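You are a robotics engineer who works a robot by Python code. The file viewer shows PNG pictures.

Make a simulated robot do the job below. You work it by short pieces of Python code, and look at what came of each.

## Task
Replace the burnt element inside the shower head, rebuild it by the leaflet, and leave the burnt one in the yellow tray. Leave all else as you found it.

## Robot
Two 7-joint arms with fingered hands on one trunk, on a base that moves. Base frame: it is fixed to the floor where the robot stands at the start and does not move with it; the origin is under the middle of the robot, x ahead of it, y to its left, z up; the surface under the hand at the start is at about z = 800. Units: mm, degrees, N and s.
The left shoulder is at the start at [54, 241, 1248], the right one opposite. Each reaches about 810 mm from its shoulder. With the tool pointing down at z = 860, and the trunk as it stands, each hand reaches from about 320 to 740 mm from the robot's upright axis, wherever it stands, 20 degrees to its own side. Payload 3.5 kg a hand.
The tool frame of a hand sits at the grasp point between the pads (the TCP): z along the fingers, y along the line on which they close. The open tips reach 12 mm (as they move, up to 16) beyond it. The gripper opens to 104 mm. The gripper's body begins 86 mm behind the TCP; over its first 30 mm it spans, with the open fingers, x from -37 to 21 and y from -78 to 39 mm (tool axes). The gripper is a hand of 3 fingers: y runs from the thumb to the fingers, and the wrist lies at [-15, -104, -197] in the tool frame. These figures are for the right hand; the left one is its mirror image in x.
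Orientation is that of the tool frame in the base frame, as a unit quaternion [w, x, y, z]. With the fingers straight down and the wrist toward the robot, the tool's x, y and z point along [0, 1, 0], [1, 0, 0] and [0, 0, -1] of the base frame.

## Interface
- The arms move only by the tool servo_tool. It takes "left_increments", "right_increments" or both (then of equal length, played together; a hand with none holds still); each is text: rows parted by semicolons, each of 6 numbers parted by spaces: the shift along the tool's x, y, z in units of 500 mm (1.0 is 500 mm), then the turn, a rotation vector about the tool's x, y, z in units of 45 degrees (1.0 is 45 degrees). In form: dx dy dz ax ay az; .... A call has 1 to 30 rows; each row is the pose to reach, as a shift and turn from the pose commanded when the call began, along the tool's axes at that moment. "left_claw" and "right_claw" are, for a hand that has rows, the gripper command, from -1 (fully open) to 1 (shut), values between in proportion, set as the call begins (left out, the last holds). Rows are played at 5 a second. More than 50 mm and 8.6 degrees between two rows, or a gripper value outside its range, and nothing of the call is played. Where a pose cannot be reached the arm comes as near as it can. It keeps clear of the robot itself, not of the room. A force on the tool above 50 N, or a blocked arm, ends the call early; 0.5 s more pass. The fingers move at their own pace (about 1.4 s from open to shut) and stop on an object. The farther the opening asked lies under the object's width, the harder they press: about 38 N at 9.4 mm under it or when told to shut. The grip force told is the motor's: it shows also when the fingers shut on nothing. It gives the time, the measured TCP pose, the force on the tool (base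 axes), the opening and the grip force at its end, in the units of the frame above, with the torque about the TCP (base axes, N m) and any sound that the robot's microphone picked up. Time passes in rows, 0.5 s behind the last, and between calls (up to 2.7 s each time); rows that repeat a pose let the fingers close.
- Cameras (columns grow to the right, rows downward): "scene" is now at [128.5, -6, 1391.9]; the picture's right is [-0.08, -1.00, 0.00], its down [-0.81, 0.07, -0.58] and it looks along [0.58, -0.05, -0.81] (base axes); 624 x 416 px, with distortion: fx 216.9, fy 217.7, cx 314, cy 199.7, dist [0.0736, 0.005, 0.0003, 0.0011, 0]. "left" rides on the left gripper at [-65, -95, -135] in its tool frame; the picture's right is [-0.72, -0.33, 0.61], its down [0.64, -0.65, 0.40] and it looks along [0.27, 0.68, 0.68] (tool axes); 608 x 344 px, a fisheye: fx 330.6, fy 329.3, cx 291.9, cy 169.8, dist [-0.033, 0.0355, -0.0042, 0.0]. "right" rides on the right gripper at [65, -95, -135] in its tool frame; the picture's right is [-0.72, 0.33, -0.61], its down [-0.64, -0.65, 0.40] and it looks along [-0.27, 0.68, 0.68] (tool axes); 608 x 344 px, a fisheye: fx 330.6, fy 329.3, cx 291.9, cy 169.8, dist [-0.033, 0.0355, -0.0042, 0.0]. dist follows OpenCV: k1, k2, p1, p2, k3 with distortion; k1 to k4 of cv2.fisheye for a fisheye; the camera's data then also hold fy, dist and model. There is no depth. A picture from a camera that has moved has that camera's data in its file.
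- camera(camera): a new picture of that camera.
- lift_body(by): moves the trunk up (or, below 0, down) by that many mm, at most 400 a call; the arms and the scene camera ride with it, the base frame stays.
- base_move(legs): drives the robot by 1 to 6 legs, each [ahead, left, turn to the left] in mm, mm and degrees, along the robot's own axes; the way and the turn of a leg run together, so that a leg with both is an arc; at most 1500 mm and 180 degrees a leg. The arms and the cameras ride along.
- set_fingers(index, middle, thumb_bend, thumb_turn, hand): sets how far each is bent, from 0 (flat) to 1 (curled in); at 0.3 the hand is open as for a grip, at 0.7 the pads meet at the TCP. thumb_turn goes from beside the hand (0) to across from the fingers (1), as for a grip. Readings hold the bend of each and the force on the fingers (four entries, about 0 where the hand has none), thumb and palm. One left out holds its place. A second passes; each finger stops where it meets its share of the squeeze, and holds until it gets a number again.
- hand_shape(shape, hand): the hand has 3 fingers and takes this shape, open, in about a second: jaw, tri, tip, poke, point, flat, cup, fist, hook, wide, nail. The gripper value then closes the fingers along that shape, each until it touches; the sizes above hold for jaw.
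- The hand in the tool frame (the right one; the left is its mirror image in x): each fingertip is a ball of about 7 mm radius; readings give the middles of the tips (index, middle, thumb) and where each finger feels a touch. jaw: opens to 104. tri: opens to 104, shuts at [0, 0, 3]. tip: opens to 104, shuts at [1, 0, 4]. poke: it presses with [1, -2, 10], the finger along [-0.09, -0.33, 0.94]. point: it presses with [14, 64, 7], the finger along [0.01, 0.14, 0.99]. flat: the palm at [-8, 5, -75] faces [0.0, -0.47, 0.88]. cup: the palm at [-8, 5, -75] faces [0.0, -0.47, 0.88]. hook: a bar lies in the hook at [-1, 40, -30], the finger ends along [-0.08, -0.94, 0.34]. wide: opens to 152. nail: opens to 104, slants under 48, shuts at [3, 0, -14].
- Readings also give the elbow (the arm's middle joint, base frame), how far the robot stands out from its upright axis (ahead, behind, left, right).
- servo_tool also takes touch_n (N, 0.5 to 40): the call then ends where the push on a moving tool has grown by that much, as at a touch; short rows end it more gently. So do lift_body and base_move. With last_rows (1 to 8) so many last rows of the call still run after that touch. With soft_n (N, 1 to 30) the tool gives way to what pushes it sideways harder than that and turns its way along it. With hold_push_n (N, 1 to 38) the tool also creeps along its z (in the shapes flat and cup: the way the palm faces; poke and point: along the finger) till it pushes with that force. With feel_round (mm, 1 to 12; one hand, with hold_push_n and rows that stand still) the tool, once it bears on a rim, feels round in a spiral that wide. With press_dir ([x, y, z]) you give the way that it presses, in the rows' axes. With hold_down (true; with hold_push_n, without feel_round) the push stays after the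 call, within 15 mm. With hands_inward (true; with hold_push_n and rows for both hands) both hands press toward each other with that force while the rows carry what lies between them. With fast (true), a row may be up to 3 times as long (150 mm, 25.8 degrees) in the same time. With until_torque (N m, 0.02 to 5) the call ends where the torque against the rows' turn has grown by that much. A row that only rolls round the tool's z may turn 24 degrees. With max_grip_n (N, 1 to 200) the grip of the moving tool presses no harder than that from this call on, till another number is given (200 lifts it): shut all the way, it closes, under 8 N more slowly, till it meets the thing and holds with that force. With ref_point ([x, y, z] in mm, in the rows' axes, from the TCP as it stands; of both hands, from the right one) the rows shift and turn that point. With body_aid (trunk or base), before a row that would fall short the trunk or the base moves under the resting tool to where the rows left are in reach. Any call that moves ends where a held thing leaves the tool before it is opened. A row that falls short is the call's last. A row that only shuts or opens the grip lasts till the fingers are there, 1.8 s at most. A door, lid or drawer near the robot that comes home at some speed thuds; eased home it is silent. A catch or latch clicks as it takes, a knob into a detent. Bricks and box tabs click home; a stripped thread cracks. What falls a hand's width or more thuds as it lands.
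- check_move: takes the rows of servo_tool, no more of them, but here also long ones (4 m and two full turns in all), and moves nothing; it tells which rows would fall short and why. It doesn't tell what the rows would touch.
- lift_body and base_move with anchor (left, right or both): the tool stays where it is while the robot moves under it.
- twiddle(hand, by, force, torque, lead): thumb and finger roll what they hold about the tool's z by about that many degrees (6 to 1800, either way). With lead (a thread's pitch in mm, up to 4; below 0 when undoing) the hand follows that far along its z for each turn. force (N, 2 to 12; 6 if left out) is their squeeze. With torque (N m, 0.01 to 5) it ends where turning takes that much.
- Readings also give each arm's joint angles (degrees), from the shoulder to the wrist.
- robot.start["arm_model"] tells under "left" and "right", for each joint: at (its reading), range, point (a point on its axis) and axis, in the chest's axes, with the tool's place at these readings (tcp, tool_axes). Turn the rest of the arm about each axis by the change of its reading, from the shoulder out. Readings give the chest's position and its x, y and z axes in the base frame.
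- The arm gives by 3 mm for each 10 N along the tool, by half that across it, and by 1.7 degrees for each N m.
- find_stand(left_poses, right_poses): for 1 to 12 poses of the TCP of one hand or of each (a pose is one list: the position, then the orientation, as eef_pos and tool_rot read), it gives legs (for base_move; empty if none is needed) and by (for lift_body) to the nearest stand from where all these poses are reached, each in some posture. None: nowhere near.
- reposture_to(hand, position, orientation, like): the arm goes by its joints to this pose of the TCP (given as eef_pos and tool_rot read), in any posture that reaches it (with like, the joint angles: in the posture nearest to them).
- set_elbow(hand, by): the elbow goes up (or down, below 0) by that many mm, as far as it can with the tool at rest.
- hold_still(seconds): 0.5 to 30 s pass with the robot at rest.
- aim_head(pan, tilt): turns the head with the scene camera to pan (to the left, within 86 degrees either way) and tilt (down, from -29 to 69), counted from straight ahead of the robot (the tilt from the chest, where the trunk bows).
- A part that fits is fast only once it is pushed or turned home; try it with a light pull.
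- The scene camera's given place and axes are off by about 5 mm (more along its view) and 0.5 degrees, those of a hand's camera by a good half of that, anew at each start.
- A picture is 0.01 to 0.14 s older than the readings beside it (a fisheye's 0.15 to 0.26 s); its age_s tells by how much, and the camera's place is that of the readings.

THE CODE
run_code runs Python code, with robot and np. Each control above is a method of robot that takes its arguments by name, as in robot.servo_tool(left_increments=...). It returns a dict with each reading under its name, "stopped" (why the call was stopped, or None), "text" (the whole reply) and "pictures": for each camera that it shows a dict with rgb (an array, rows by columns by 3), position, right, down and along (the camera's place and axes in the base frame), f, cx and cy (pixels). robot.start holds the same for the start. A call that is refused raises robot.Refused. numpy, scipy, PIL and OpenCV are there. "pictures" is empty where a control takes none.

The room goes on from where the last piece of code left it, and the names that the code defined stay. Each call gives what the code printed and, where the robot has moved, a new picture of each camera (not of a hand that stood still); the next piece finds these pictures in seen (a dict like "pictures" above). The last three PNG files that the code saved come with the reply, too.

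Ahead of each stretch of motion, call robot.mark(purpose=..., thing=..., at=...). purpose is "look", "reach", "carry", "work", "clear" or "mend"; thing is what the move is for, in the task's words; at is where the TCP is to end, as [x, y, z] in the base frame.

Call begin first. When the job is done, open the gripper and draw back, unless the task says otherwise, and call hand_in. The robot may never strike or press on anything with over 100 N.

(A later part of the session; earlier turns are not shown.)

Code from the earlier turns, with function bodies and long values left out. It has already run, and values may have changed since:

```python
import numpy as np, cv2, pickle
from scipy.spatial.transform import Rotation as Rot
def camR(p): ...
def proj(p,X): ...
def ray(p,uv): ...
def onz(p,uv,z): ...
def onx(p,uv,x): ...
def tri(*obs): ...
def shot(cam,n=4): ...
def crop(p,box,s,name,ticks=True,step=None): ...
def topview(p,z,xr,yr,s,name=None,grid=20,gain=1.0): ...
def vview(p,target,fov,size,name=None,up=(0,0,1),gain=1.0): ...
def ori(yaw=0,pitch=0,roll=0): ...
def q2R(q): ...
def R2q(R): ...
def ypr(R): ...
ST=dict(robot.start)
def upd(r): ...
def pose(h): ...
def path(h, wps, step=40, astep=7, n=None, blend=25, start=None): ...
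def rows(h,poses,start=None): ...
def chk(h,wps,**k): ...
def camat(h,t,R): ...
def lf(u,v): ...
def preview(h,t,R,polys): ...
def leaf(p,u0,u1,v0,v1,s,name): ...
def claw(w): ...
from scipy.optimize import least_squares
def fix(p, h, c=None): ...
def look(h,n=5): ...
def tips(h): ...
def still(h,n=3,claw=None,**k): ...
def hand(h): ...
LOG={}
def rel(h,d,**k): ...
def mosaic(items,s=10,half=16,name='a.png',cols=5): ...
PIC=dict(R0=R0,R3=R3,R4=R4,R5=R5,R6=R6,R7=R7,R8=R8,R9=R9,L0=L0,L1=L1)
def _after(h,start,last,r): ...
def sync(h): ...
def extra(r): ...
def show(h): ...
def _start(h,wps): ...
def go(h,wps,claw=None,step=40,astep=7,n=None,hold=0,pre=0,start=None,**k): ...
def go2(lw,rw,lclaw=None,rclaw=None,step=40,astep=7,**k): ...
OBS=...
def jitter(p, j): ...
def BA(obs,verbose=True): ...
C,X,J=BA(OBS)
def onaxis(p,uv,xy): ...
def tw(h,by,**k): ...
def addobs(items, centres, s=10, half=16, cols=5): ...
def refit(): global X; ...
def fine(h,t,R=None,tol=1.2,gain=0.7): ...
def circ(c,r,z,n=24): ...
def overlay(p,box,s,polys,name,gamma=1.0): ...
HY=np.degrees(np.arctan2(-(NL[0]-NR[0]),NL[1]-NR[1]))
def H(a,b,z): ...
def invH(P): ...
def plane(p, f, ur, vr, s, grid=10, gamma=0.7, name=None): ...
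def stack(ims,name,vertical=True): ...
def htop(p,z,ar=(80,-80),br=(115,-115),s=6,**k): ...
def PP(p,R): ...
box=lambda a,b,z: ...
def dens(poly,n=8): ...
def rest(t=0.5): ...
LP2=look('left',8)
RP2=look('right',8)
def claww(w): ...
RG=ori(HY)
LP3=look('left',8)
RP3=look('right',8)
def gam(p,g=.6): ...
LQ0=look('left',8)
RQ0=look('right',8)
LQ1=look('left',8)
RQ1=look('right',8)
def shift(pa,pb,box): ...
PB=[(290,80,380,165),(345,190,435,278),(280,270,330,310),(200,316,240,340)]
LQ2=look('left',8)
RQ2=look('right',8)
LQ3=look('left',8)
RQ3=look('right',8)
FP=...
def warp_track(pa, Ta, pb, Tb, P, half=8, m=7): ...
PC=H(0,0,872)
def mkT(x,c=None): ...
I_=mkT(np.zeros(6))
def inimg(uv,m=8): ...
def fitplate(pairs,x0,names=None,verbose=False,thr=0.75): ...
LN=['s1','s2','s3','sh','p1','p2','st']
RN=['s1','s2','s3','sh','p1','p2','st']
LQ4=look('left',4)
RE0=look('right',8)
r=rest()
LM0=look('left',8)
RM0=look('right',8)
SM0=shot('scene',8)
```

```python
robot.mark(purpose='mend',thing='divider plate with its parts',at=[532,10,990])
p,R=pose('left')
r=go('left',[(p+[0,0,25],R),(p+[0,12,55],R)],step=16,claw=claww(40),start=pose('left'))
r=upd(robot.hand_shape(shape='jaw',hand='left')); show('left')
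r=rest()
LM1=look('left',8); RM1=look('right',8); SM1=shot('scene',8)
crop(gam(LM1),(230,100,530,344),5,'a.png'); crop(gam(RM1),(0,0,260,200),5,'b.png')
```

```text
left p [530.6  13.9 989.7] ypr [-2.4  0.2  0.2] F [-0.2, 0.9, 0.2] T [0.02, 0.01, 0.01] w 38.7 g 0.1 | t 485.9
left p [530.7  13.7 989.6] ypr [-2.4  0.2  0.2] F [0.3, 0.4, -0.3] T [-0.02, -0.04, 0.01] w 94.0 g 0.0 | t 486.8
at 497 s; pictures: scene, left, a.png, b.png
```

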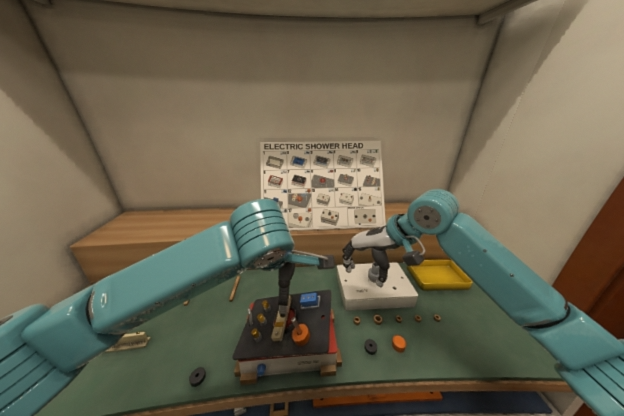

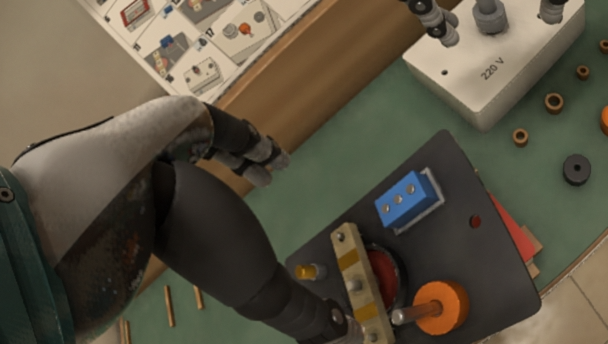

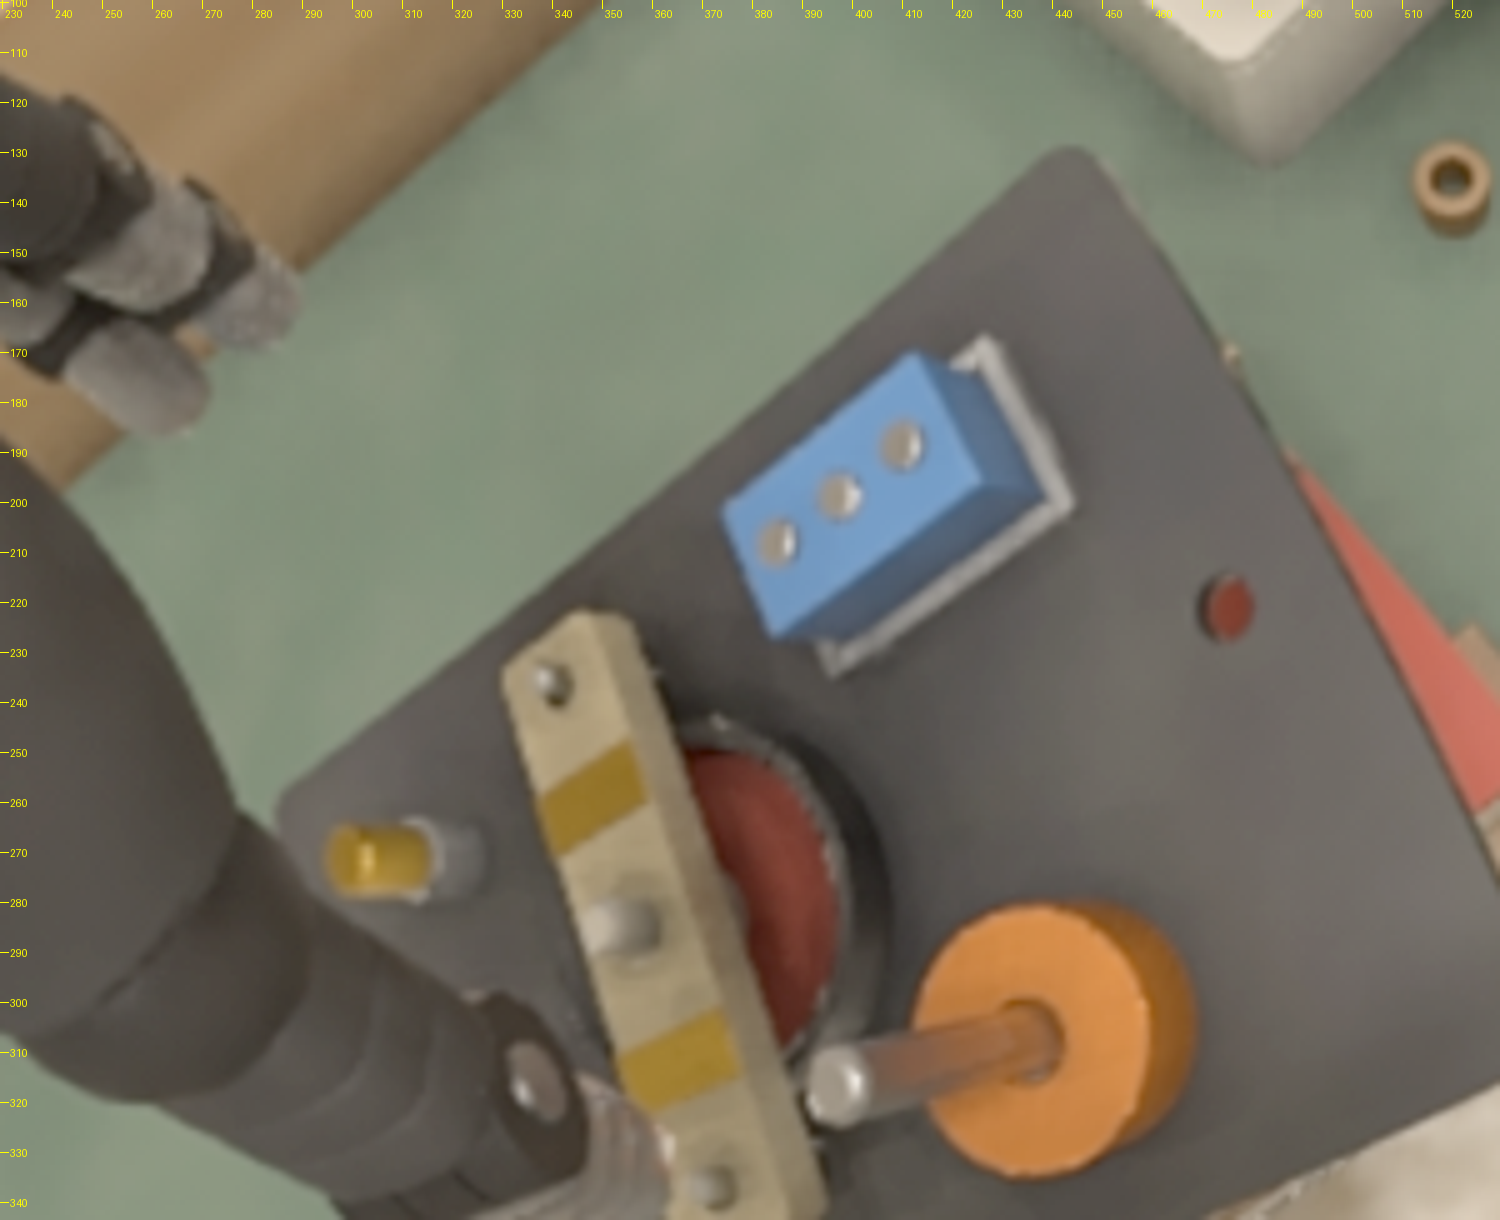

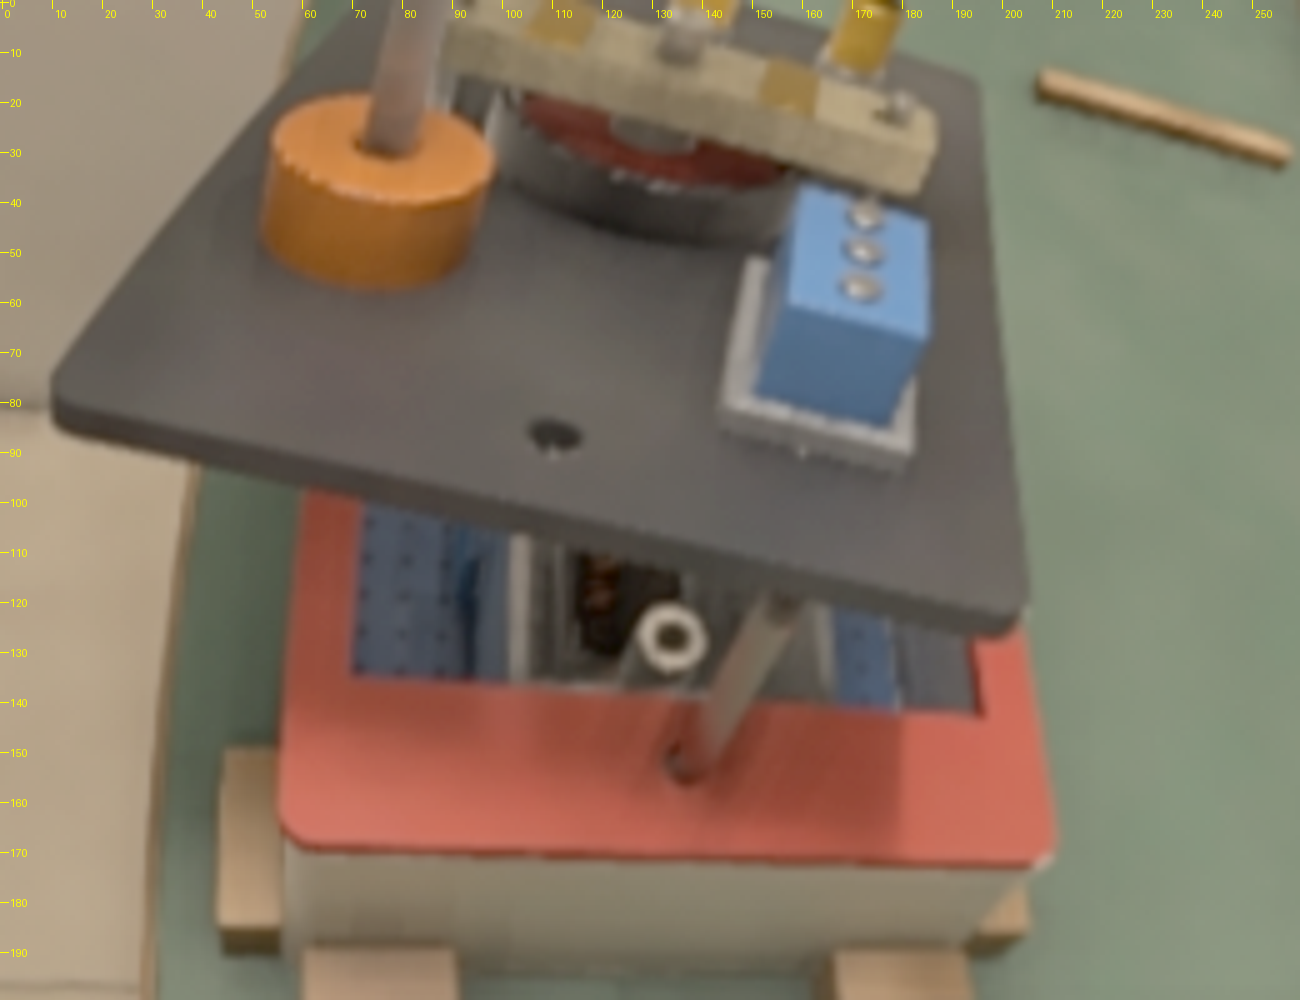

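```python
FP['hR']=H(-0.3,-84.3,872); FP['hL']=H(-0.7,85.5,872)
def fitpts(ob,x0):
    f=lambda x: np.concatenate([proj(p,FP[n]@mkT(x)[0].T+mkT(x)[1])-np.array(uv) for p,n,uv in ob])
    s=least_squares(f,np.array(x0,float),loss='soft_l1',f_scale=1.0)
    print('shift',np.round(s.x[:3],2).tolist(),'rot',np.round(s.x[3:],2).tolist(),'res',np.round(np.hypot(*s.fun.reshape(-1,2).T),1).tolist()); return s.x
ob=[(LM1,n,uv) for n,uv in dict(s1=(384.7,208),s2=(397.2,198.7),s3=(409.8,188.7),sh=(396.5,316.5),p2=(339,235.5),st=(350.5,284.5),b3=(299,271.3),hR=(474.6,220.8),p1=(370.5,337)).items()]
ob+=[(RM1,n,uv) for n,uv in dict(s1=(173,42),s2=(172.2,49.5),s3=(171.8,57),hR=(110.2,86.5),p2=(179.5,20.5),st=(136,3)).items()]
ob+=[(LM0,n,uv) for n,uv in dict(s1=(329.5,189.7),s2=(342.8,177.2),s3=(357,164.3),hR=(441.6,205.4),sh=(323,329.8),st=(289,284.5),b2=(252,309)).items()]
xM=fitpts(ob,[-14,5,30,-18,0,-10])
def ap(x,P): T=mkT(x); return np.asarray(P,float)@T[0].T+T[1]
def platepolys(x,rr=27,hh=9):
    c=H(-0.5,0.7,0)
    return [ap(x,q) for q in (np.array(dens(box(65,100,872)))+H(-0.5,0.6,0)-H(0,0,0),circ(c,rr,872),circ(c,rr,872+hh),circ(FP['b2'],6,895.7),circ(FP['b2'],7.5,881),circ(FP['hL'],3.75,872),circ(FP['hR'],3.75,872),circ(FP['sh'],17,888))]
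overlay(LM0,(200,170,460,344),6,platepolys(xM),'a.png',gamma=.5)
overlay(LP2,(370,110,530,260),8,platepolys(np.zeros(6)),'b.png',gamma=.5)
print('holeL',invH(ap(xM,FP['hL'])),'holeR',invH(ap(xM,FP['hR'])),'ring',invH(ap(xM,H(-0.5,0.7,872))))
```

```text
shift [-17.65, 7.95, 30.59] rot [-18.27, -1.06, -11.61] res [0.8, 0.4, 0.4, 0.2, 0.7, 0.2, 0.5, 1.1, 0.2, 2.1, 3.0, 3.0, 3.7, 1.5, 4.2, 0.8, 1.3, 1.6, 1.5, 2.1, 1.9, 0.5]
holeL [ -1.3  86.9 876.3] holeR [-35.3 -71.1 928.5] ring [-18.3   8.  902.3]
at 497 s; pictures: a.png, b.png
```

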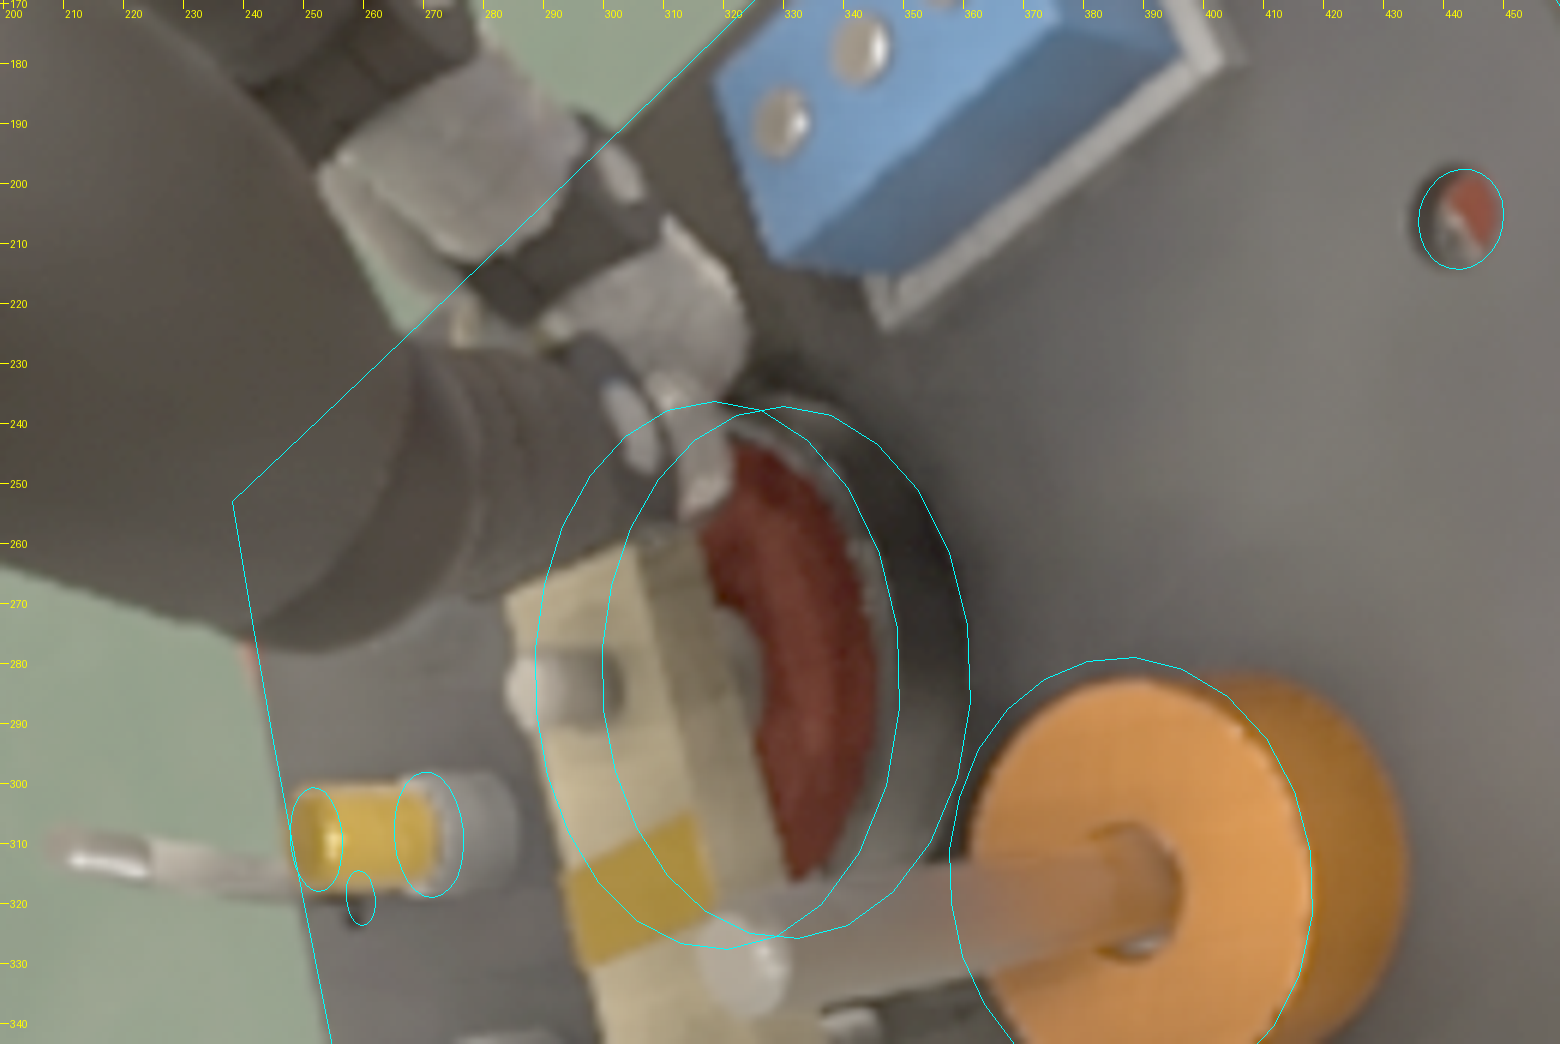

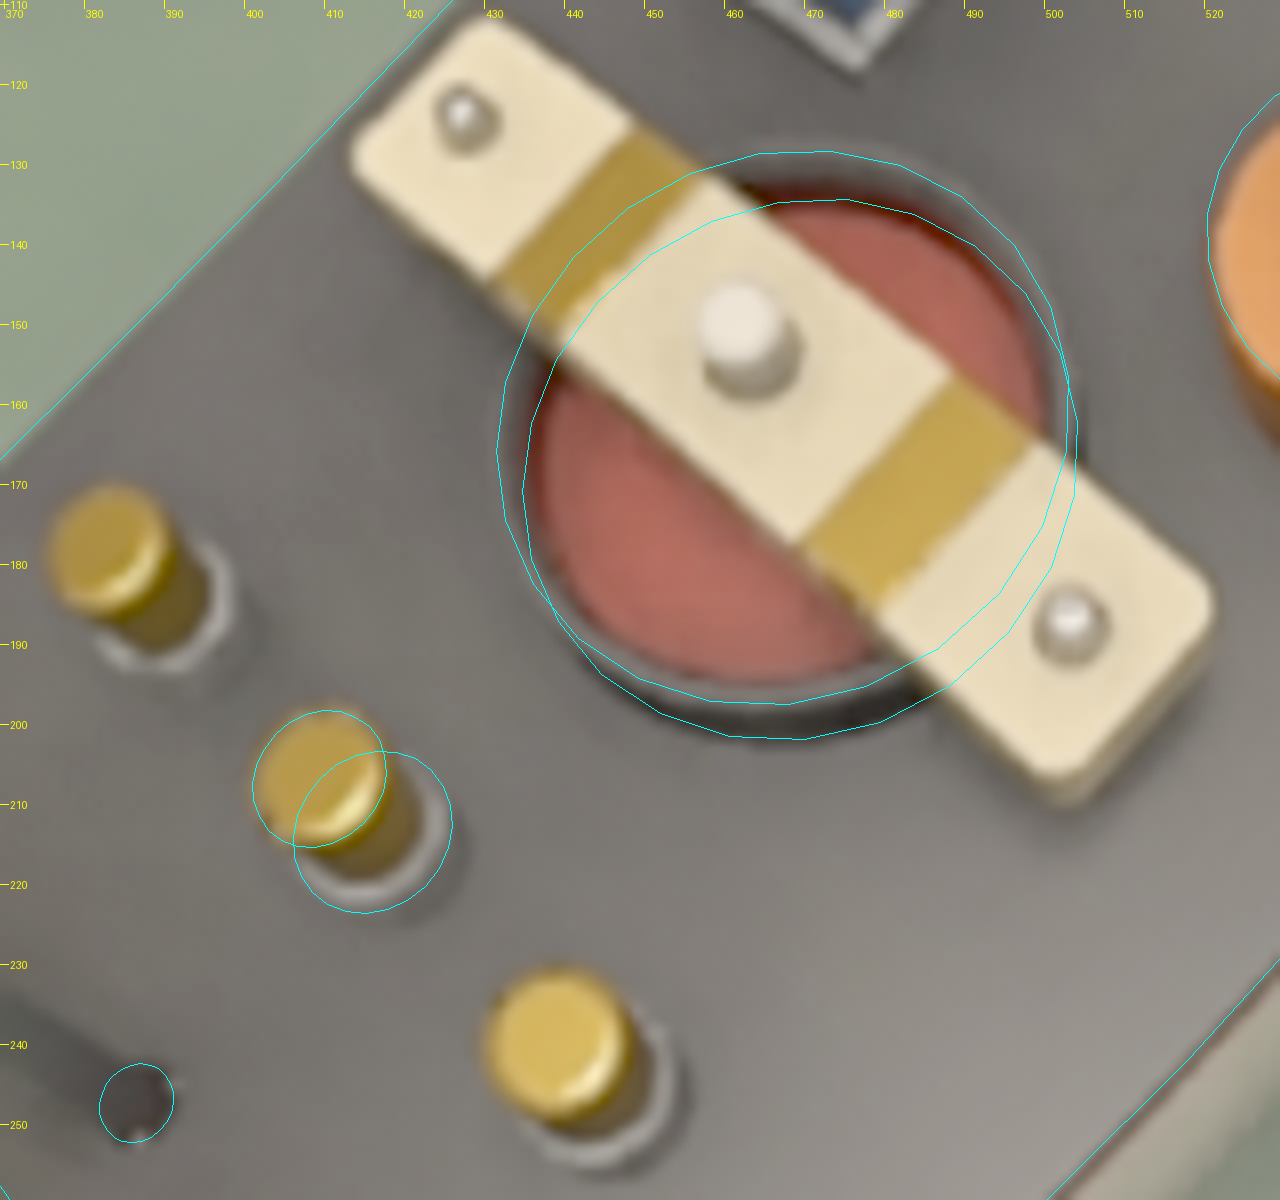

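```python
RGrip=ori(HY-90)@Rot.from_rotvec([np.radians(1.0),0,0]).as_matrix()
print('thumb/finger heights',(RGrip@np.array([0,-37,2.6]))[2],(RGrip@np.array([0,36,4]))[2])
if (RGrip@np.array([0,-37,2.6]))[2]>-2.7: RGrip=ori(HY-90)@Rot.from_rotvec([np.radians(-1.0),0,0]).as_matrix()
print('thumb/finger heights',(RGrip@np.array([0,-37,2.6]))[2],(RGrip@np.array([0,36,4]))[2])
def ringpose(x,h,a=-1.5,b=-0.6): return ap(x,H(a,b,872+h)),mkT(x)[0]@RGrip
w1=ringpose(xM,90); w2=ringpose(xM,42); print(w1[0],w2[0],ypr(w1[1]))
chk('left',[w1,w2,ringpose(xM,10)])
chk('left',[w1,ringpose([0,0,70,0,0,0],10),((578,233,945),RGrip),((578,233,826),RGrip)])
r=go('left',[w1,w2],claw=claw(58),step=25,hold=2); hand('left')
LM2=look('left',8)
overlay(LM2,(230,90,530,344),5,platepolys(xM)+[[ap(xM,FP[n])] for n in FP],'a.png',gamma=.55)
print(ST['left_elbow'],ST['left_joint angles'])
```

```text
thumb/finger heights -1.9538649692271275 -4.627677412367771
thumb/finger heights -3.2453430455861074 -3.371104148883359
[515.1  44.8 988.1] [514.4  29.8 942.6] [-104.7   18.9    3.8]
left every row is in reach
left fingertips at the last pose, as now bent (base frame): [[495.0, -32.0, 928.0], [511.0, -37.0, 929.0], [529.0, 75.0, 893.0]]
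left every row is in reach
left fingertips at the last pose, as now bent (base frame): [[571.0, 176.0, 825.0], [588.0, 175.0, 824.0], [581.0, 293.0, 825.0]]
left p [514.8  29.1 943.1] ypr [-104.8   18.8    3.8] F [0.3, 0.0, 1.1] T [-0.01, -0.04, -0.03] w 57.2 g 0.0 | t 503.2
   tips [[-6.1, 35.6, 4.6], [11.3, 35.9, 4.1], [0.8, -37.4, 3.5]] ff [0.0, 0.1, 0.0, 0.0, 0.0, 0.0]
[339.4, 346.2, 1026.1] [71.3, 24.7, -51.7, 79.8, 106.0, -77.0, -62.3]
at 503 s; pictures: scene, left, a.png
```

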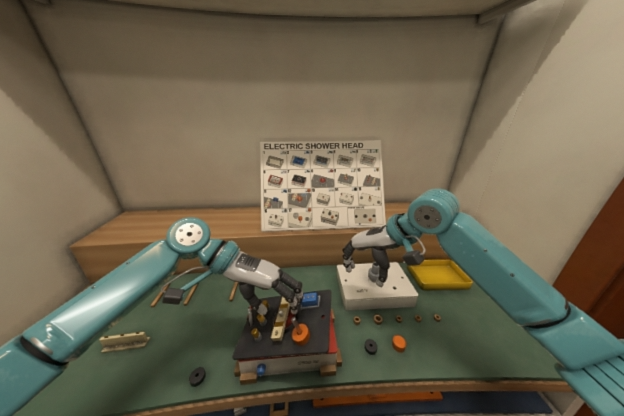

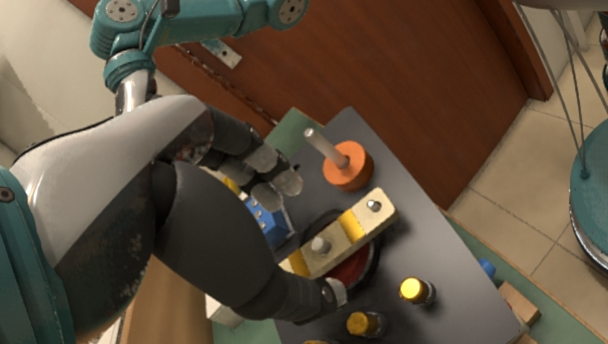

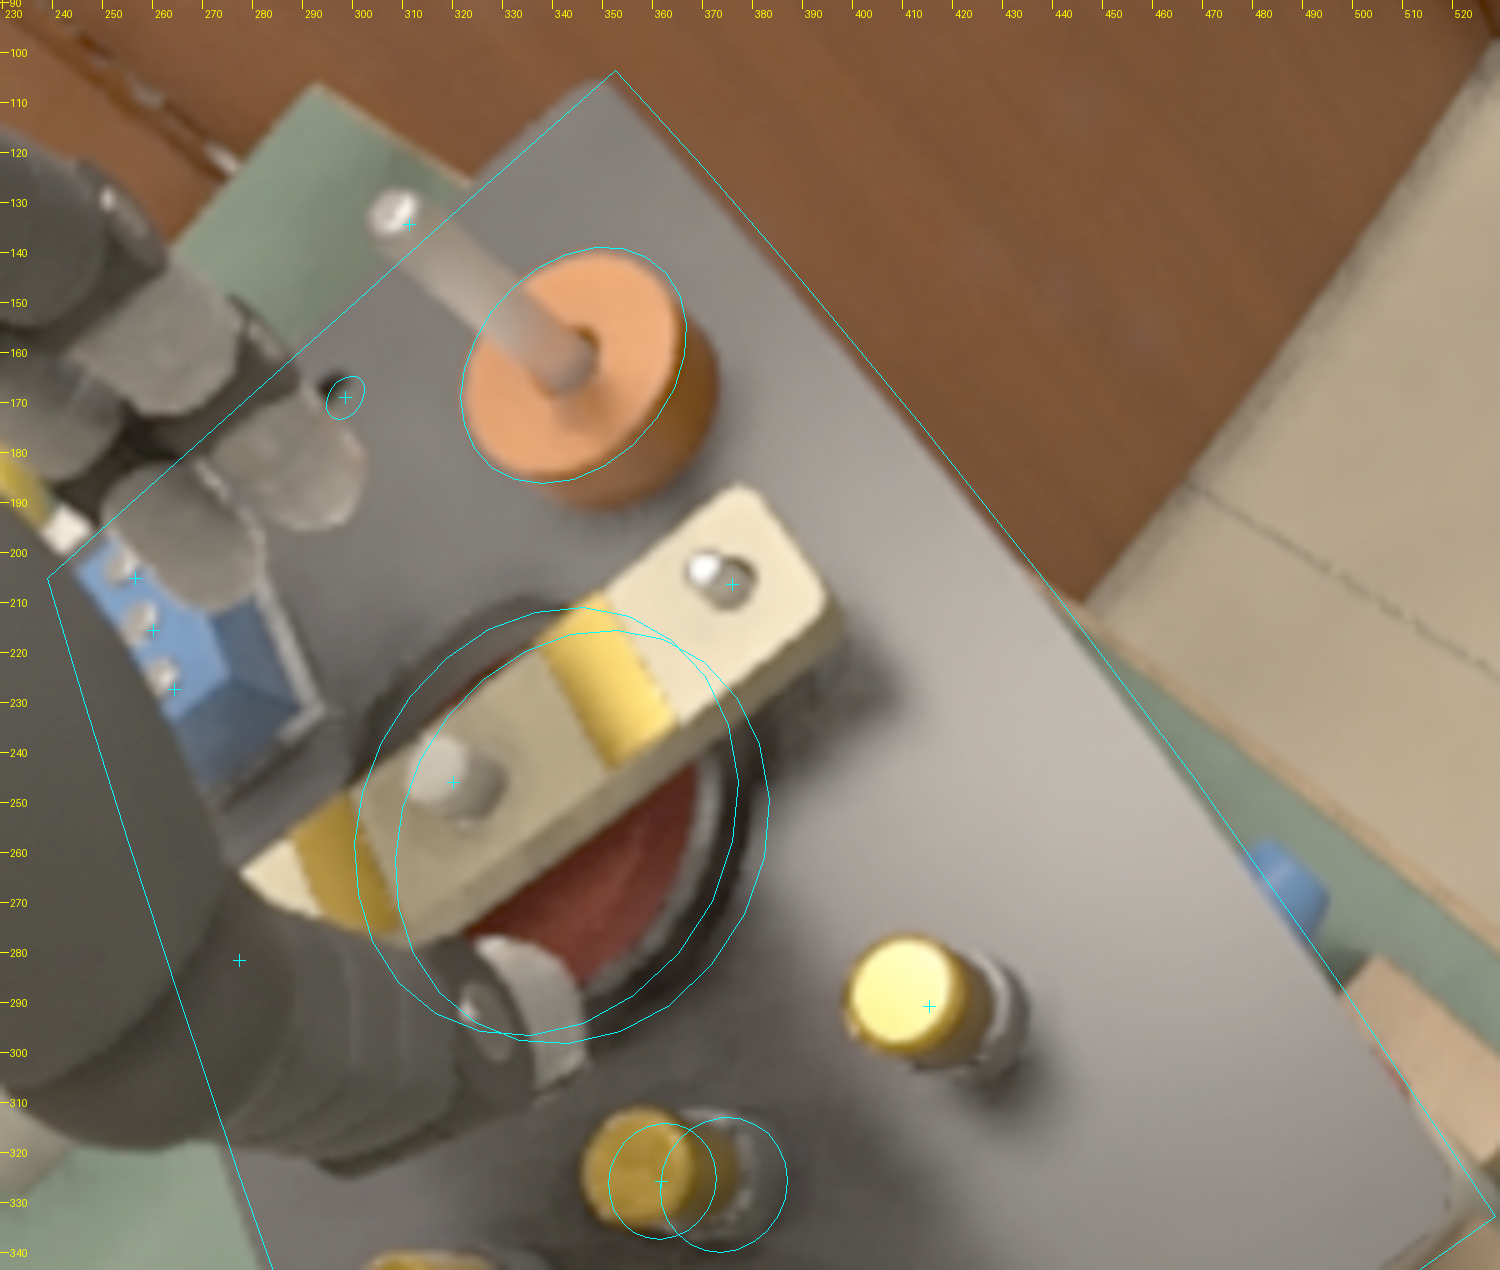

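```python
RM2=look('right',8); print(shift(RM1,RM2,(100,70,190,100)),shift(RM1,RM2,(50,20,100,60)))
print(RM1['position'],RM2['position'],RP3['position'],RP2['position'])
PIC.update(LM0=LM0,LM1=LM1,LM2=LM2,RM1=RM1)
stale={'R3','R4','L2','R17','R6'}
OBS=[o for o in OBS if o[1] not in stale and o[0] not in('ring1','ring2')]
for p,n,uv in ob:
    k=[k for k in ('LM0','LM1','RM1') if PIC[k] is p][0]; OBS.append(('m_'+n,k,uv[0],uv[1]))
o2=dict(sh=(308.3,131.7),s3=(254,202.5),s2=(257.7,213.3),s1=(261.7,225),st=(316.5,243.3),p1=(371,203.5),b2=(357,322.7),hR=(296.5,167.5))
for n,uv in o2.items(): OBS.append(('m_'+n,'LM2',uv[0],uv[1]))
OBS=[o for o in OBS if o[0]!='m_b3']
OBS+=[('NL','L4',299,230)]
for n in ('s1','s2','s3','sh','st','b2'):
    for k in ('LP2','RP3'): OBS.append(('p_'+n,k)+tuple(proj(PIC[k],FP[n])))
    if n!='b2':
        uv,mx=warp_track(LP2,I_,LP3,I_,FP[n],half=5,m=4); print(n,uv,mx,proj(LP3,FP[n]))
        if mx>0.8: OBS.append(('p_'+n,'LP3')+tuple(uv))
J=refit()
for k in J: print(k,np.round(J[k],2).tolist())
```

```text
[-0.03, 0.07, 0.99] [-0.14, -0.05, 0.98]
[ 457.7 -191.7 1095. ] [ 457.7 -191.7 1095.1] [ 459.4 -189.9 1094.9] [ 459.1 -189.9 1094.8]
s1 [327.7 143.5] 0.913114070892334 [327.  145.7]
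s2 [341.9 130.7] 0.8294090628623962 [341.9 132.6]
s3 [357.2 117.7] 0.8254408836364746 [356.4 120.2]
sh [365.7 214.2] 0.8482001423835754 [364.7 216.1]
st [283.6 233.4] 0.6358968019485474 [285.6 234. ]
right [0.61, -1.84, 3.42, 0.0, 0.01, -0.02] +- [0.58, 0.64, 0.71, 0.16, 0.14, 0.13]
left [0.92, -0.5, 1.44, -0.1, -0.01, -0.2] +- [0.65, 0.65, 0.72, 0.16, 0.14, 0.13]
scene [-0.0, 0.0, -0.0, -0.0, -0.0, -0.0] +- [4.0, 4.0, 6.0, 0.5, 0.5, 0.5]
IN [532.8   9.4 969.2] +- [0.4 0.3 0.6]
NL [535.9  93.4 929.9] +- [0.5 0.4 0.7]
NR [527.3 -75.2 932.9] +- [1.2 0.5 1.7]
SH [495.  -35.9 924.6] +- [0.3 0.3 0.6]
m_b2 [527.   71.2 909.5] +- [0.5 0.6 0.7]
m_hR [494.7 -61.7 929.3] +- [0.4 0.5 0.7]
m_p1 [477.8  32.3 923.7] +- [0.5 0.6 0.7]
m_p2 [551.4  15.4 927.5] +- [0.6 0.7 1. ]
m_s1 [537.8 -24.1 938.7] +- [0.4 0.4 0.7]
m_s2 [535.2 -34.3 941.9] +- [0.4 0.4 0.7]
m_s3 [532.7 -44.3 945.1] +- [0.4 0.4 0.7]
m_sh [469.5  -1.6 964.9] +- [0.4 0.5 0.7]
m_st [514.4  25.3 928.9] +- [0.4 0.5 0.7]
p_b2 [533.8  60.7 896.3] +- [0.7 0.6 1.1]
p_s1 [564.6 -34.9 893.9] +- [0.7 0.5 0.9]
p_s2 [564.3 -46.  894. ] +- [0.7 0.5 0.9]
p_s3 [564.1 -57.  893.6] +- [0.7 0.5 0.9]
p_sh [495.1 -35.8 924.7] +- [0.5 0.5 0.9]
p_st [532.2   9.1 899.5] +- [0.6 0.6 1. ]
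rms px 0.23871818641786358
L0 [-0.04, 0.03, -0.05, 0.01, 0.01, 0.0]
L3 [0.42, -0.47, 0.25, -0.02, -0.02, 0.01]
L4 [0.98, 0.57, 0.27, 0.02, -0.01, -0.01]
LM0 [0.05, -0.76, -0.15, 0.02, 0.02, -0.05]
LM1 [-0.08, -0.21, 0.18, 0.01, -0.03, -0.02]
LM2 [-0.6, 0.2, -0.64, 0.01, 0.05, 0.11]
LP2 [0.08, -0.35, 0.26, -0.07, -0.02, -0.02]
LP3 [0.02, 0.75, -0.15, 0.02, 0.04, 0.01]
R0 [0.1, -0.14, 0.09, -0.01, -0.02, -0.0]
R10 [-0.13, 0.2, -0.13, -0.05, 0.01, 0.01]
R11 [0.23, -0.21, -0.29, -0.03, -0.01, 0.02]
R12 [-0.49, -0.34, -0.31, -0.02, 0.01, 0.02]
R13 [-0.1, 0.35, 0.36, 0.02, 0.01, -0.0]
R5 [-0.28, -0.63, -0.2, 0.01, -0.01, -0.0]
R9 [-0.38, 0.75, 0.04, 0.03, 0.03, 0.05]
RM1 [0.65, 0.78, 0.58, 0.06, 0.0, -0.14]
RP3 [-0.1, -0.23, -0.11, -0.04, -0.02, 0.04]
at 503 s; pictures: none, as the robot has not moved
```

```python
for n in ('s1','s2','s3','sh','st','b2'): FP[n]=X['p_'+n]
FP['b1']=FP['b2']+H(-32,0,0)-H(0,0,0); FP['b3']=FP['b2']+H(32,0,0)-H(0,0,0)
for n in FP: print(n,invH(FP[n]),end='; ')
print()
LM2=PIC['LM2']
def fitpts(ob,x0,wr=0.0,wt=0.0):
    x0=np.array(x0,float)
    f=lambda x: np.concatenate([proj(p,FP[n]@mkT(x)[0].T+mkT(x)[1])-np.array(uv) for p,n,uv in ob]+[(x-x0)*[wt,wt,wt,wr,wr,wr]])
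    s=least_squares(f,x0,loss='soft_l1',f_scale=1.0)
    print('shift',np.round(s.x[:3],2).tolist(),'rot',np.round(s.x[3:],2).tolist(),'res',np.round(np.hypot(*s.fun[:-6].reshape(-1,2).T),1).tolist()); return s.x
o2['b1']=(409.5,287.3); o2.pop('p1')
allob=[(PIC[o[1]],o[0][2:],o[2:4]) for o in OBS if o[0].startswith('m_') and o[0] not in('m_p1','m_p2')]
xA=fitpts(allob,xM)
xM2=fitpts([(LM2,n,uv) for n,uv in o2.items()],xA,wr=1.0,wt=0.2)
def inplate(x,P): T=mkT(x); return invH(T[0].T@(np.asarray(P)-T[1]))-[0,0,872]
for x in (xA,xM2): print('tips in plate frame',np.array([inplate(x,t) for t in tips('left')]),inplate(x,pose('left')[0]))
r=go('left',[ringpose(xM2,23,b=-0.3)],step=8,touch_n=2,hold=2); hand('left')
LM3=look('left',8)
print(np.array([inplate(xM2,t) for t in tips('left')]))
overlay(LM3,(230,90,530,344),5,platepolys(xM2)+[[ap(xM2,FP[n])] for n in FP],'a.png',gamma=.55)
```

```text
s1 [ 33.3 -42.6 893.9]; s2 [ 33.4 -53.6 894. ]; s3 [ 33.6 -64.7 893.6]; sh [-36.1 -46.2 924.7]; p1 [-38.5   0.6 895.1]; p2 [ 37.4   0.7 894.4]; st [ -0.9   0.1 899.5]; b2 [ -1.3  51.7 896.3]; b3 [ 30.7  51.7 896.3]; b1 [-33.3  51.7 896.3]; hR [ -0.3 -84.3 872. ]; hL [ -0.7  85.5 872. ]; 
shift [-18.01, 7.38, 31.1] rot [-18.27, -0.97, -11.67] res [0.1, 0.3, 0.5, 0.3, 0.4, 0.9, 2.0, 3.2, 2.9, 2.7, 3.7, 0.4, 0.6, 1.8, 1.3, 1.5, 1.8, 0.4, 1.0, 1.1, 1.0, 1.2, 1.6, 2.3, 1.4]
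shift [-17.24, 6.61, 31.42] rot [-18.19, -0.98, -11.76] res [0.8, 0.1, 0.4, 0.4, 0.4, 0.4, 0.7, 1.0]
tips in plate frame [[ -7.  -36.2  38. ]
 [ 10.4 -36.6  38.5]
 [  0.1  36.8  37.9]] [-0.8 -0.6 42. ]
tips in plate frame [[ -7.9 -35.6  37.9]
 [  9.5 -35.9  38.4]
 [ -0.9  37.4  37.8]] [-1.7  0.1 41.9]
left p [514.7  23.5 924.2] ypr [-104.8   18.8    3.6] F [-0.2, -0.4, 0.7] T [0.01, -0.02, 0.01] w 57.1 g 0.2 | t 504.6
   tips [[-6.1, 35.6, 4.6], [11.3, 35.9, 4.1], [0.8, -37.4, 3.5]] ff [0.0, 0.1, 0.0, 0.0, 0.9, 0.0]
[[ -7.8 -35.   18.2]
 [  9.6 -35.3  18.7]
 [ -0.9  38.   18.1]]
at 505 s; pictures: scene, left, a.png
```

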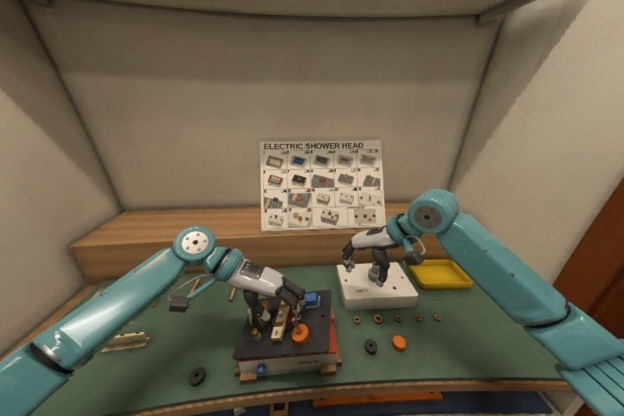

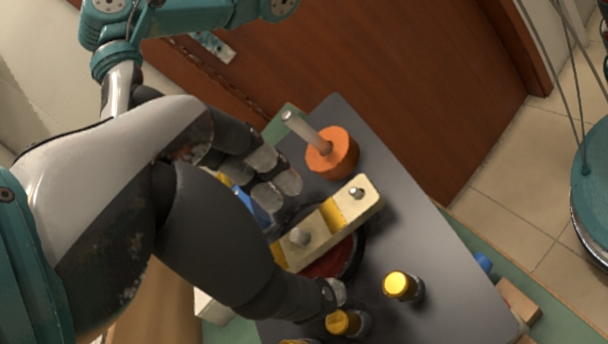

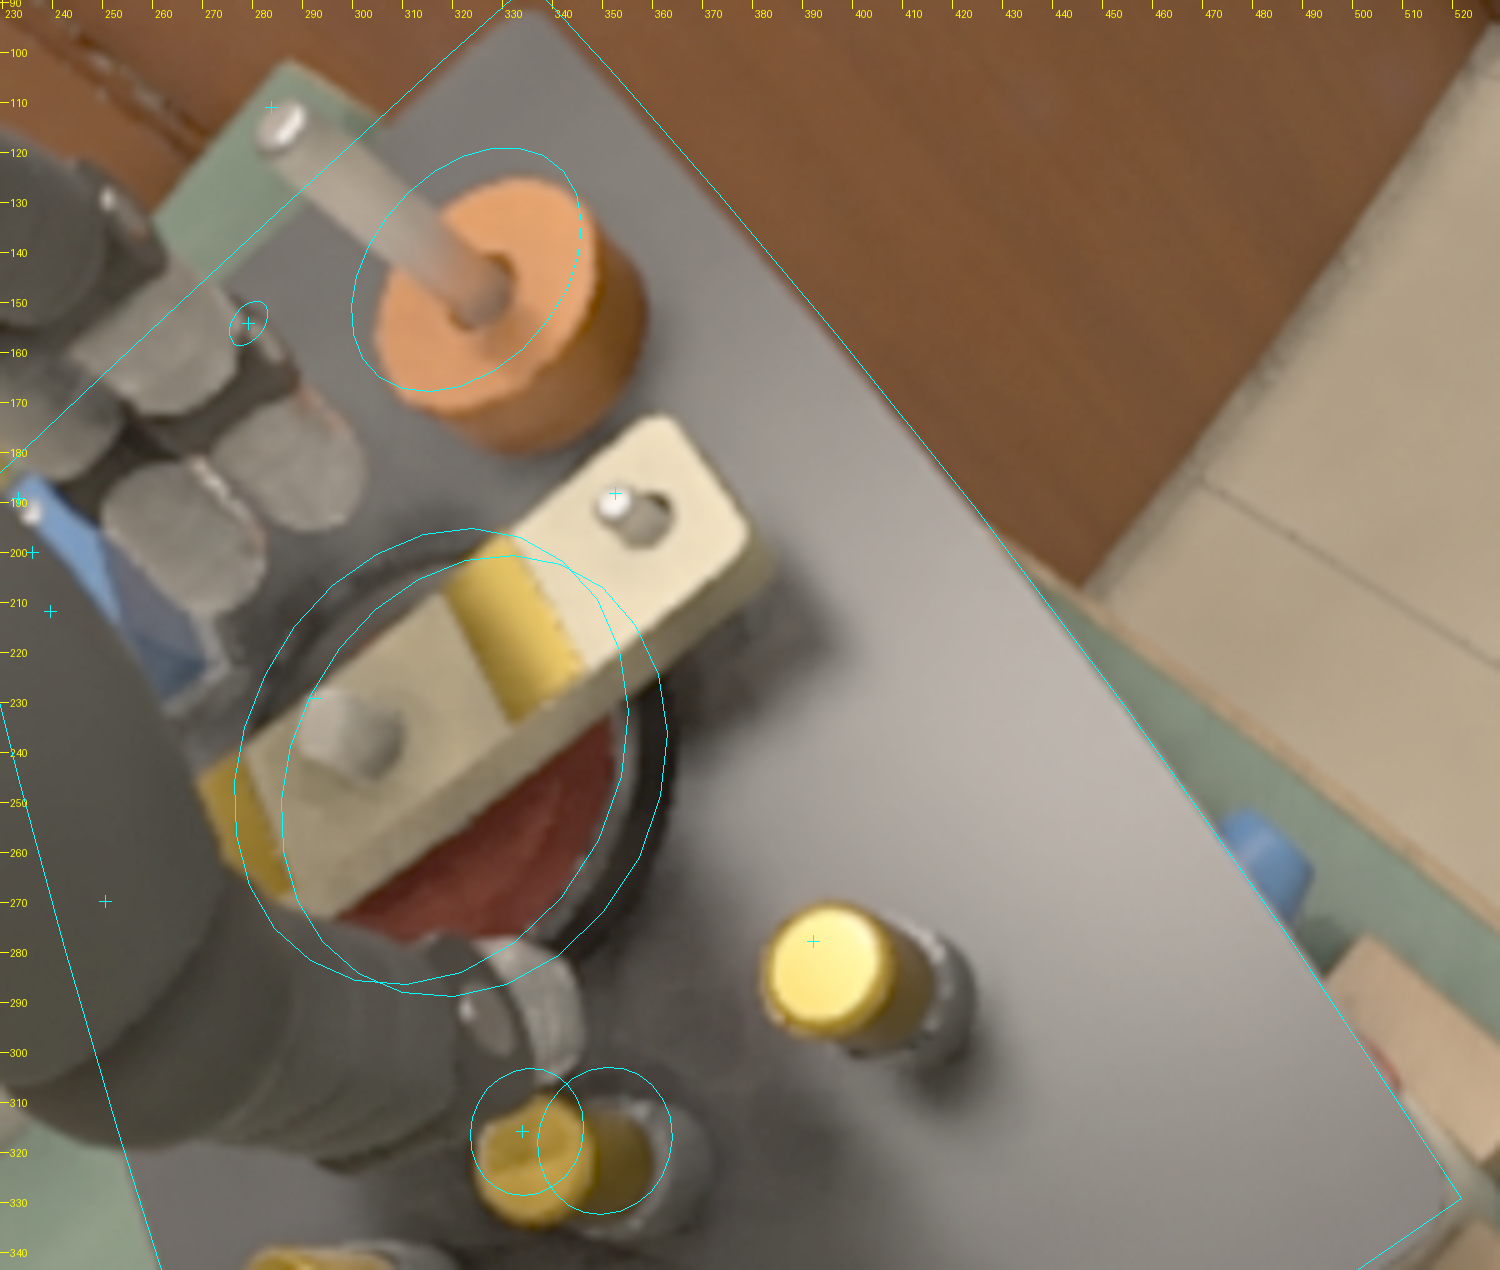

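```python
r=rest(); show('left'); hand('left'); print([l for l in r['text'].split('\n') if 'touch' in l])
LM3=look('left',8); SM3=shot('scene',12); RM3=look('right',8)
print(shift(RM1,RM3,(100,70,190,100)),shift(RM1,RM3,(50,130,100,200)),shift(RM1,RM3,(80,270,130,315)))
o3=dict(sh=(285.5,115),st=(296,234.5),b1=(394.5,282.5),b2=(334.5,320.5),s3=(235,191.5))
xM3=fitpts([(LM3,n,uv) for n,uv in o3.items()],xM2,wr=2.0,wt=0.2)
print(np.array([inplate(xM3,t) for t in tips('left')]))
overlay(LM3,(270,220,400,344),8,platepolys(xM3)+[[ap(xM3,FP[n])] for n in FP],'a.png',gamma=.5)
crop(gam(SM3,.55),(230,270,320,345),13,'b.png')
```

```text
left p [514.7  23.5 924.4] ypr [-104.9   18.9    3.8] F [-1.0, -1.0, 1.0] T [0.01, 0.0, 0.0] w 59.5 g 0.0 | t 505.1
   tips [[-6.1, 35.6, 4.6], [11.3, 35.9, 4.1], [0.8, -37.4, 3.5]] ff [0.0, 0.1, 0.1, 0.0, 0.8, 0.0]
['left_touch: [-, -, [1.0, -45.4, -1.2]]']
[0.08, -0.05, 0.99] [0.04, -0.03, 1.0] [0.03, -0.04, 1.0]
shift [-16.31, 7.68, 29.59] rot [-18.16, -0.95, -11.93] res [0.3, 1.7, 0.6, 1.4, 0.7]
[[ -8.2 -36.8  19.9]
 [  9.2 -37.1  20.4]
 [ -1.5  36.2  19.6]]
at 505 s; pictures: scene, a.png, b.png
```

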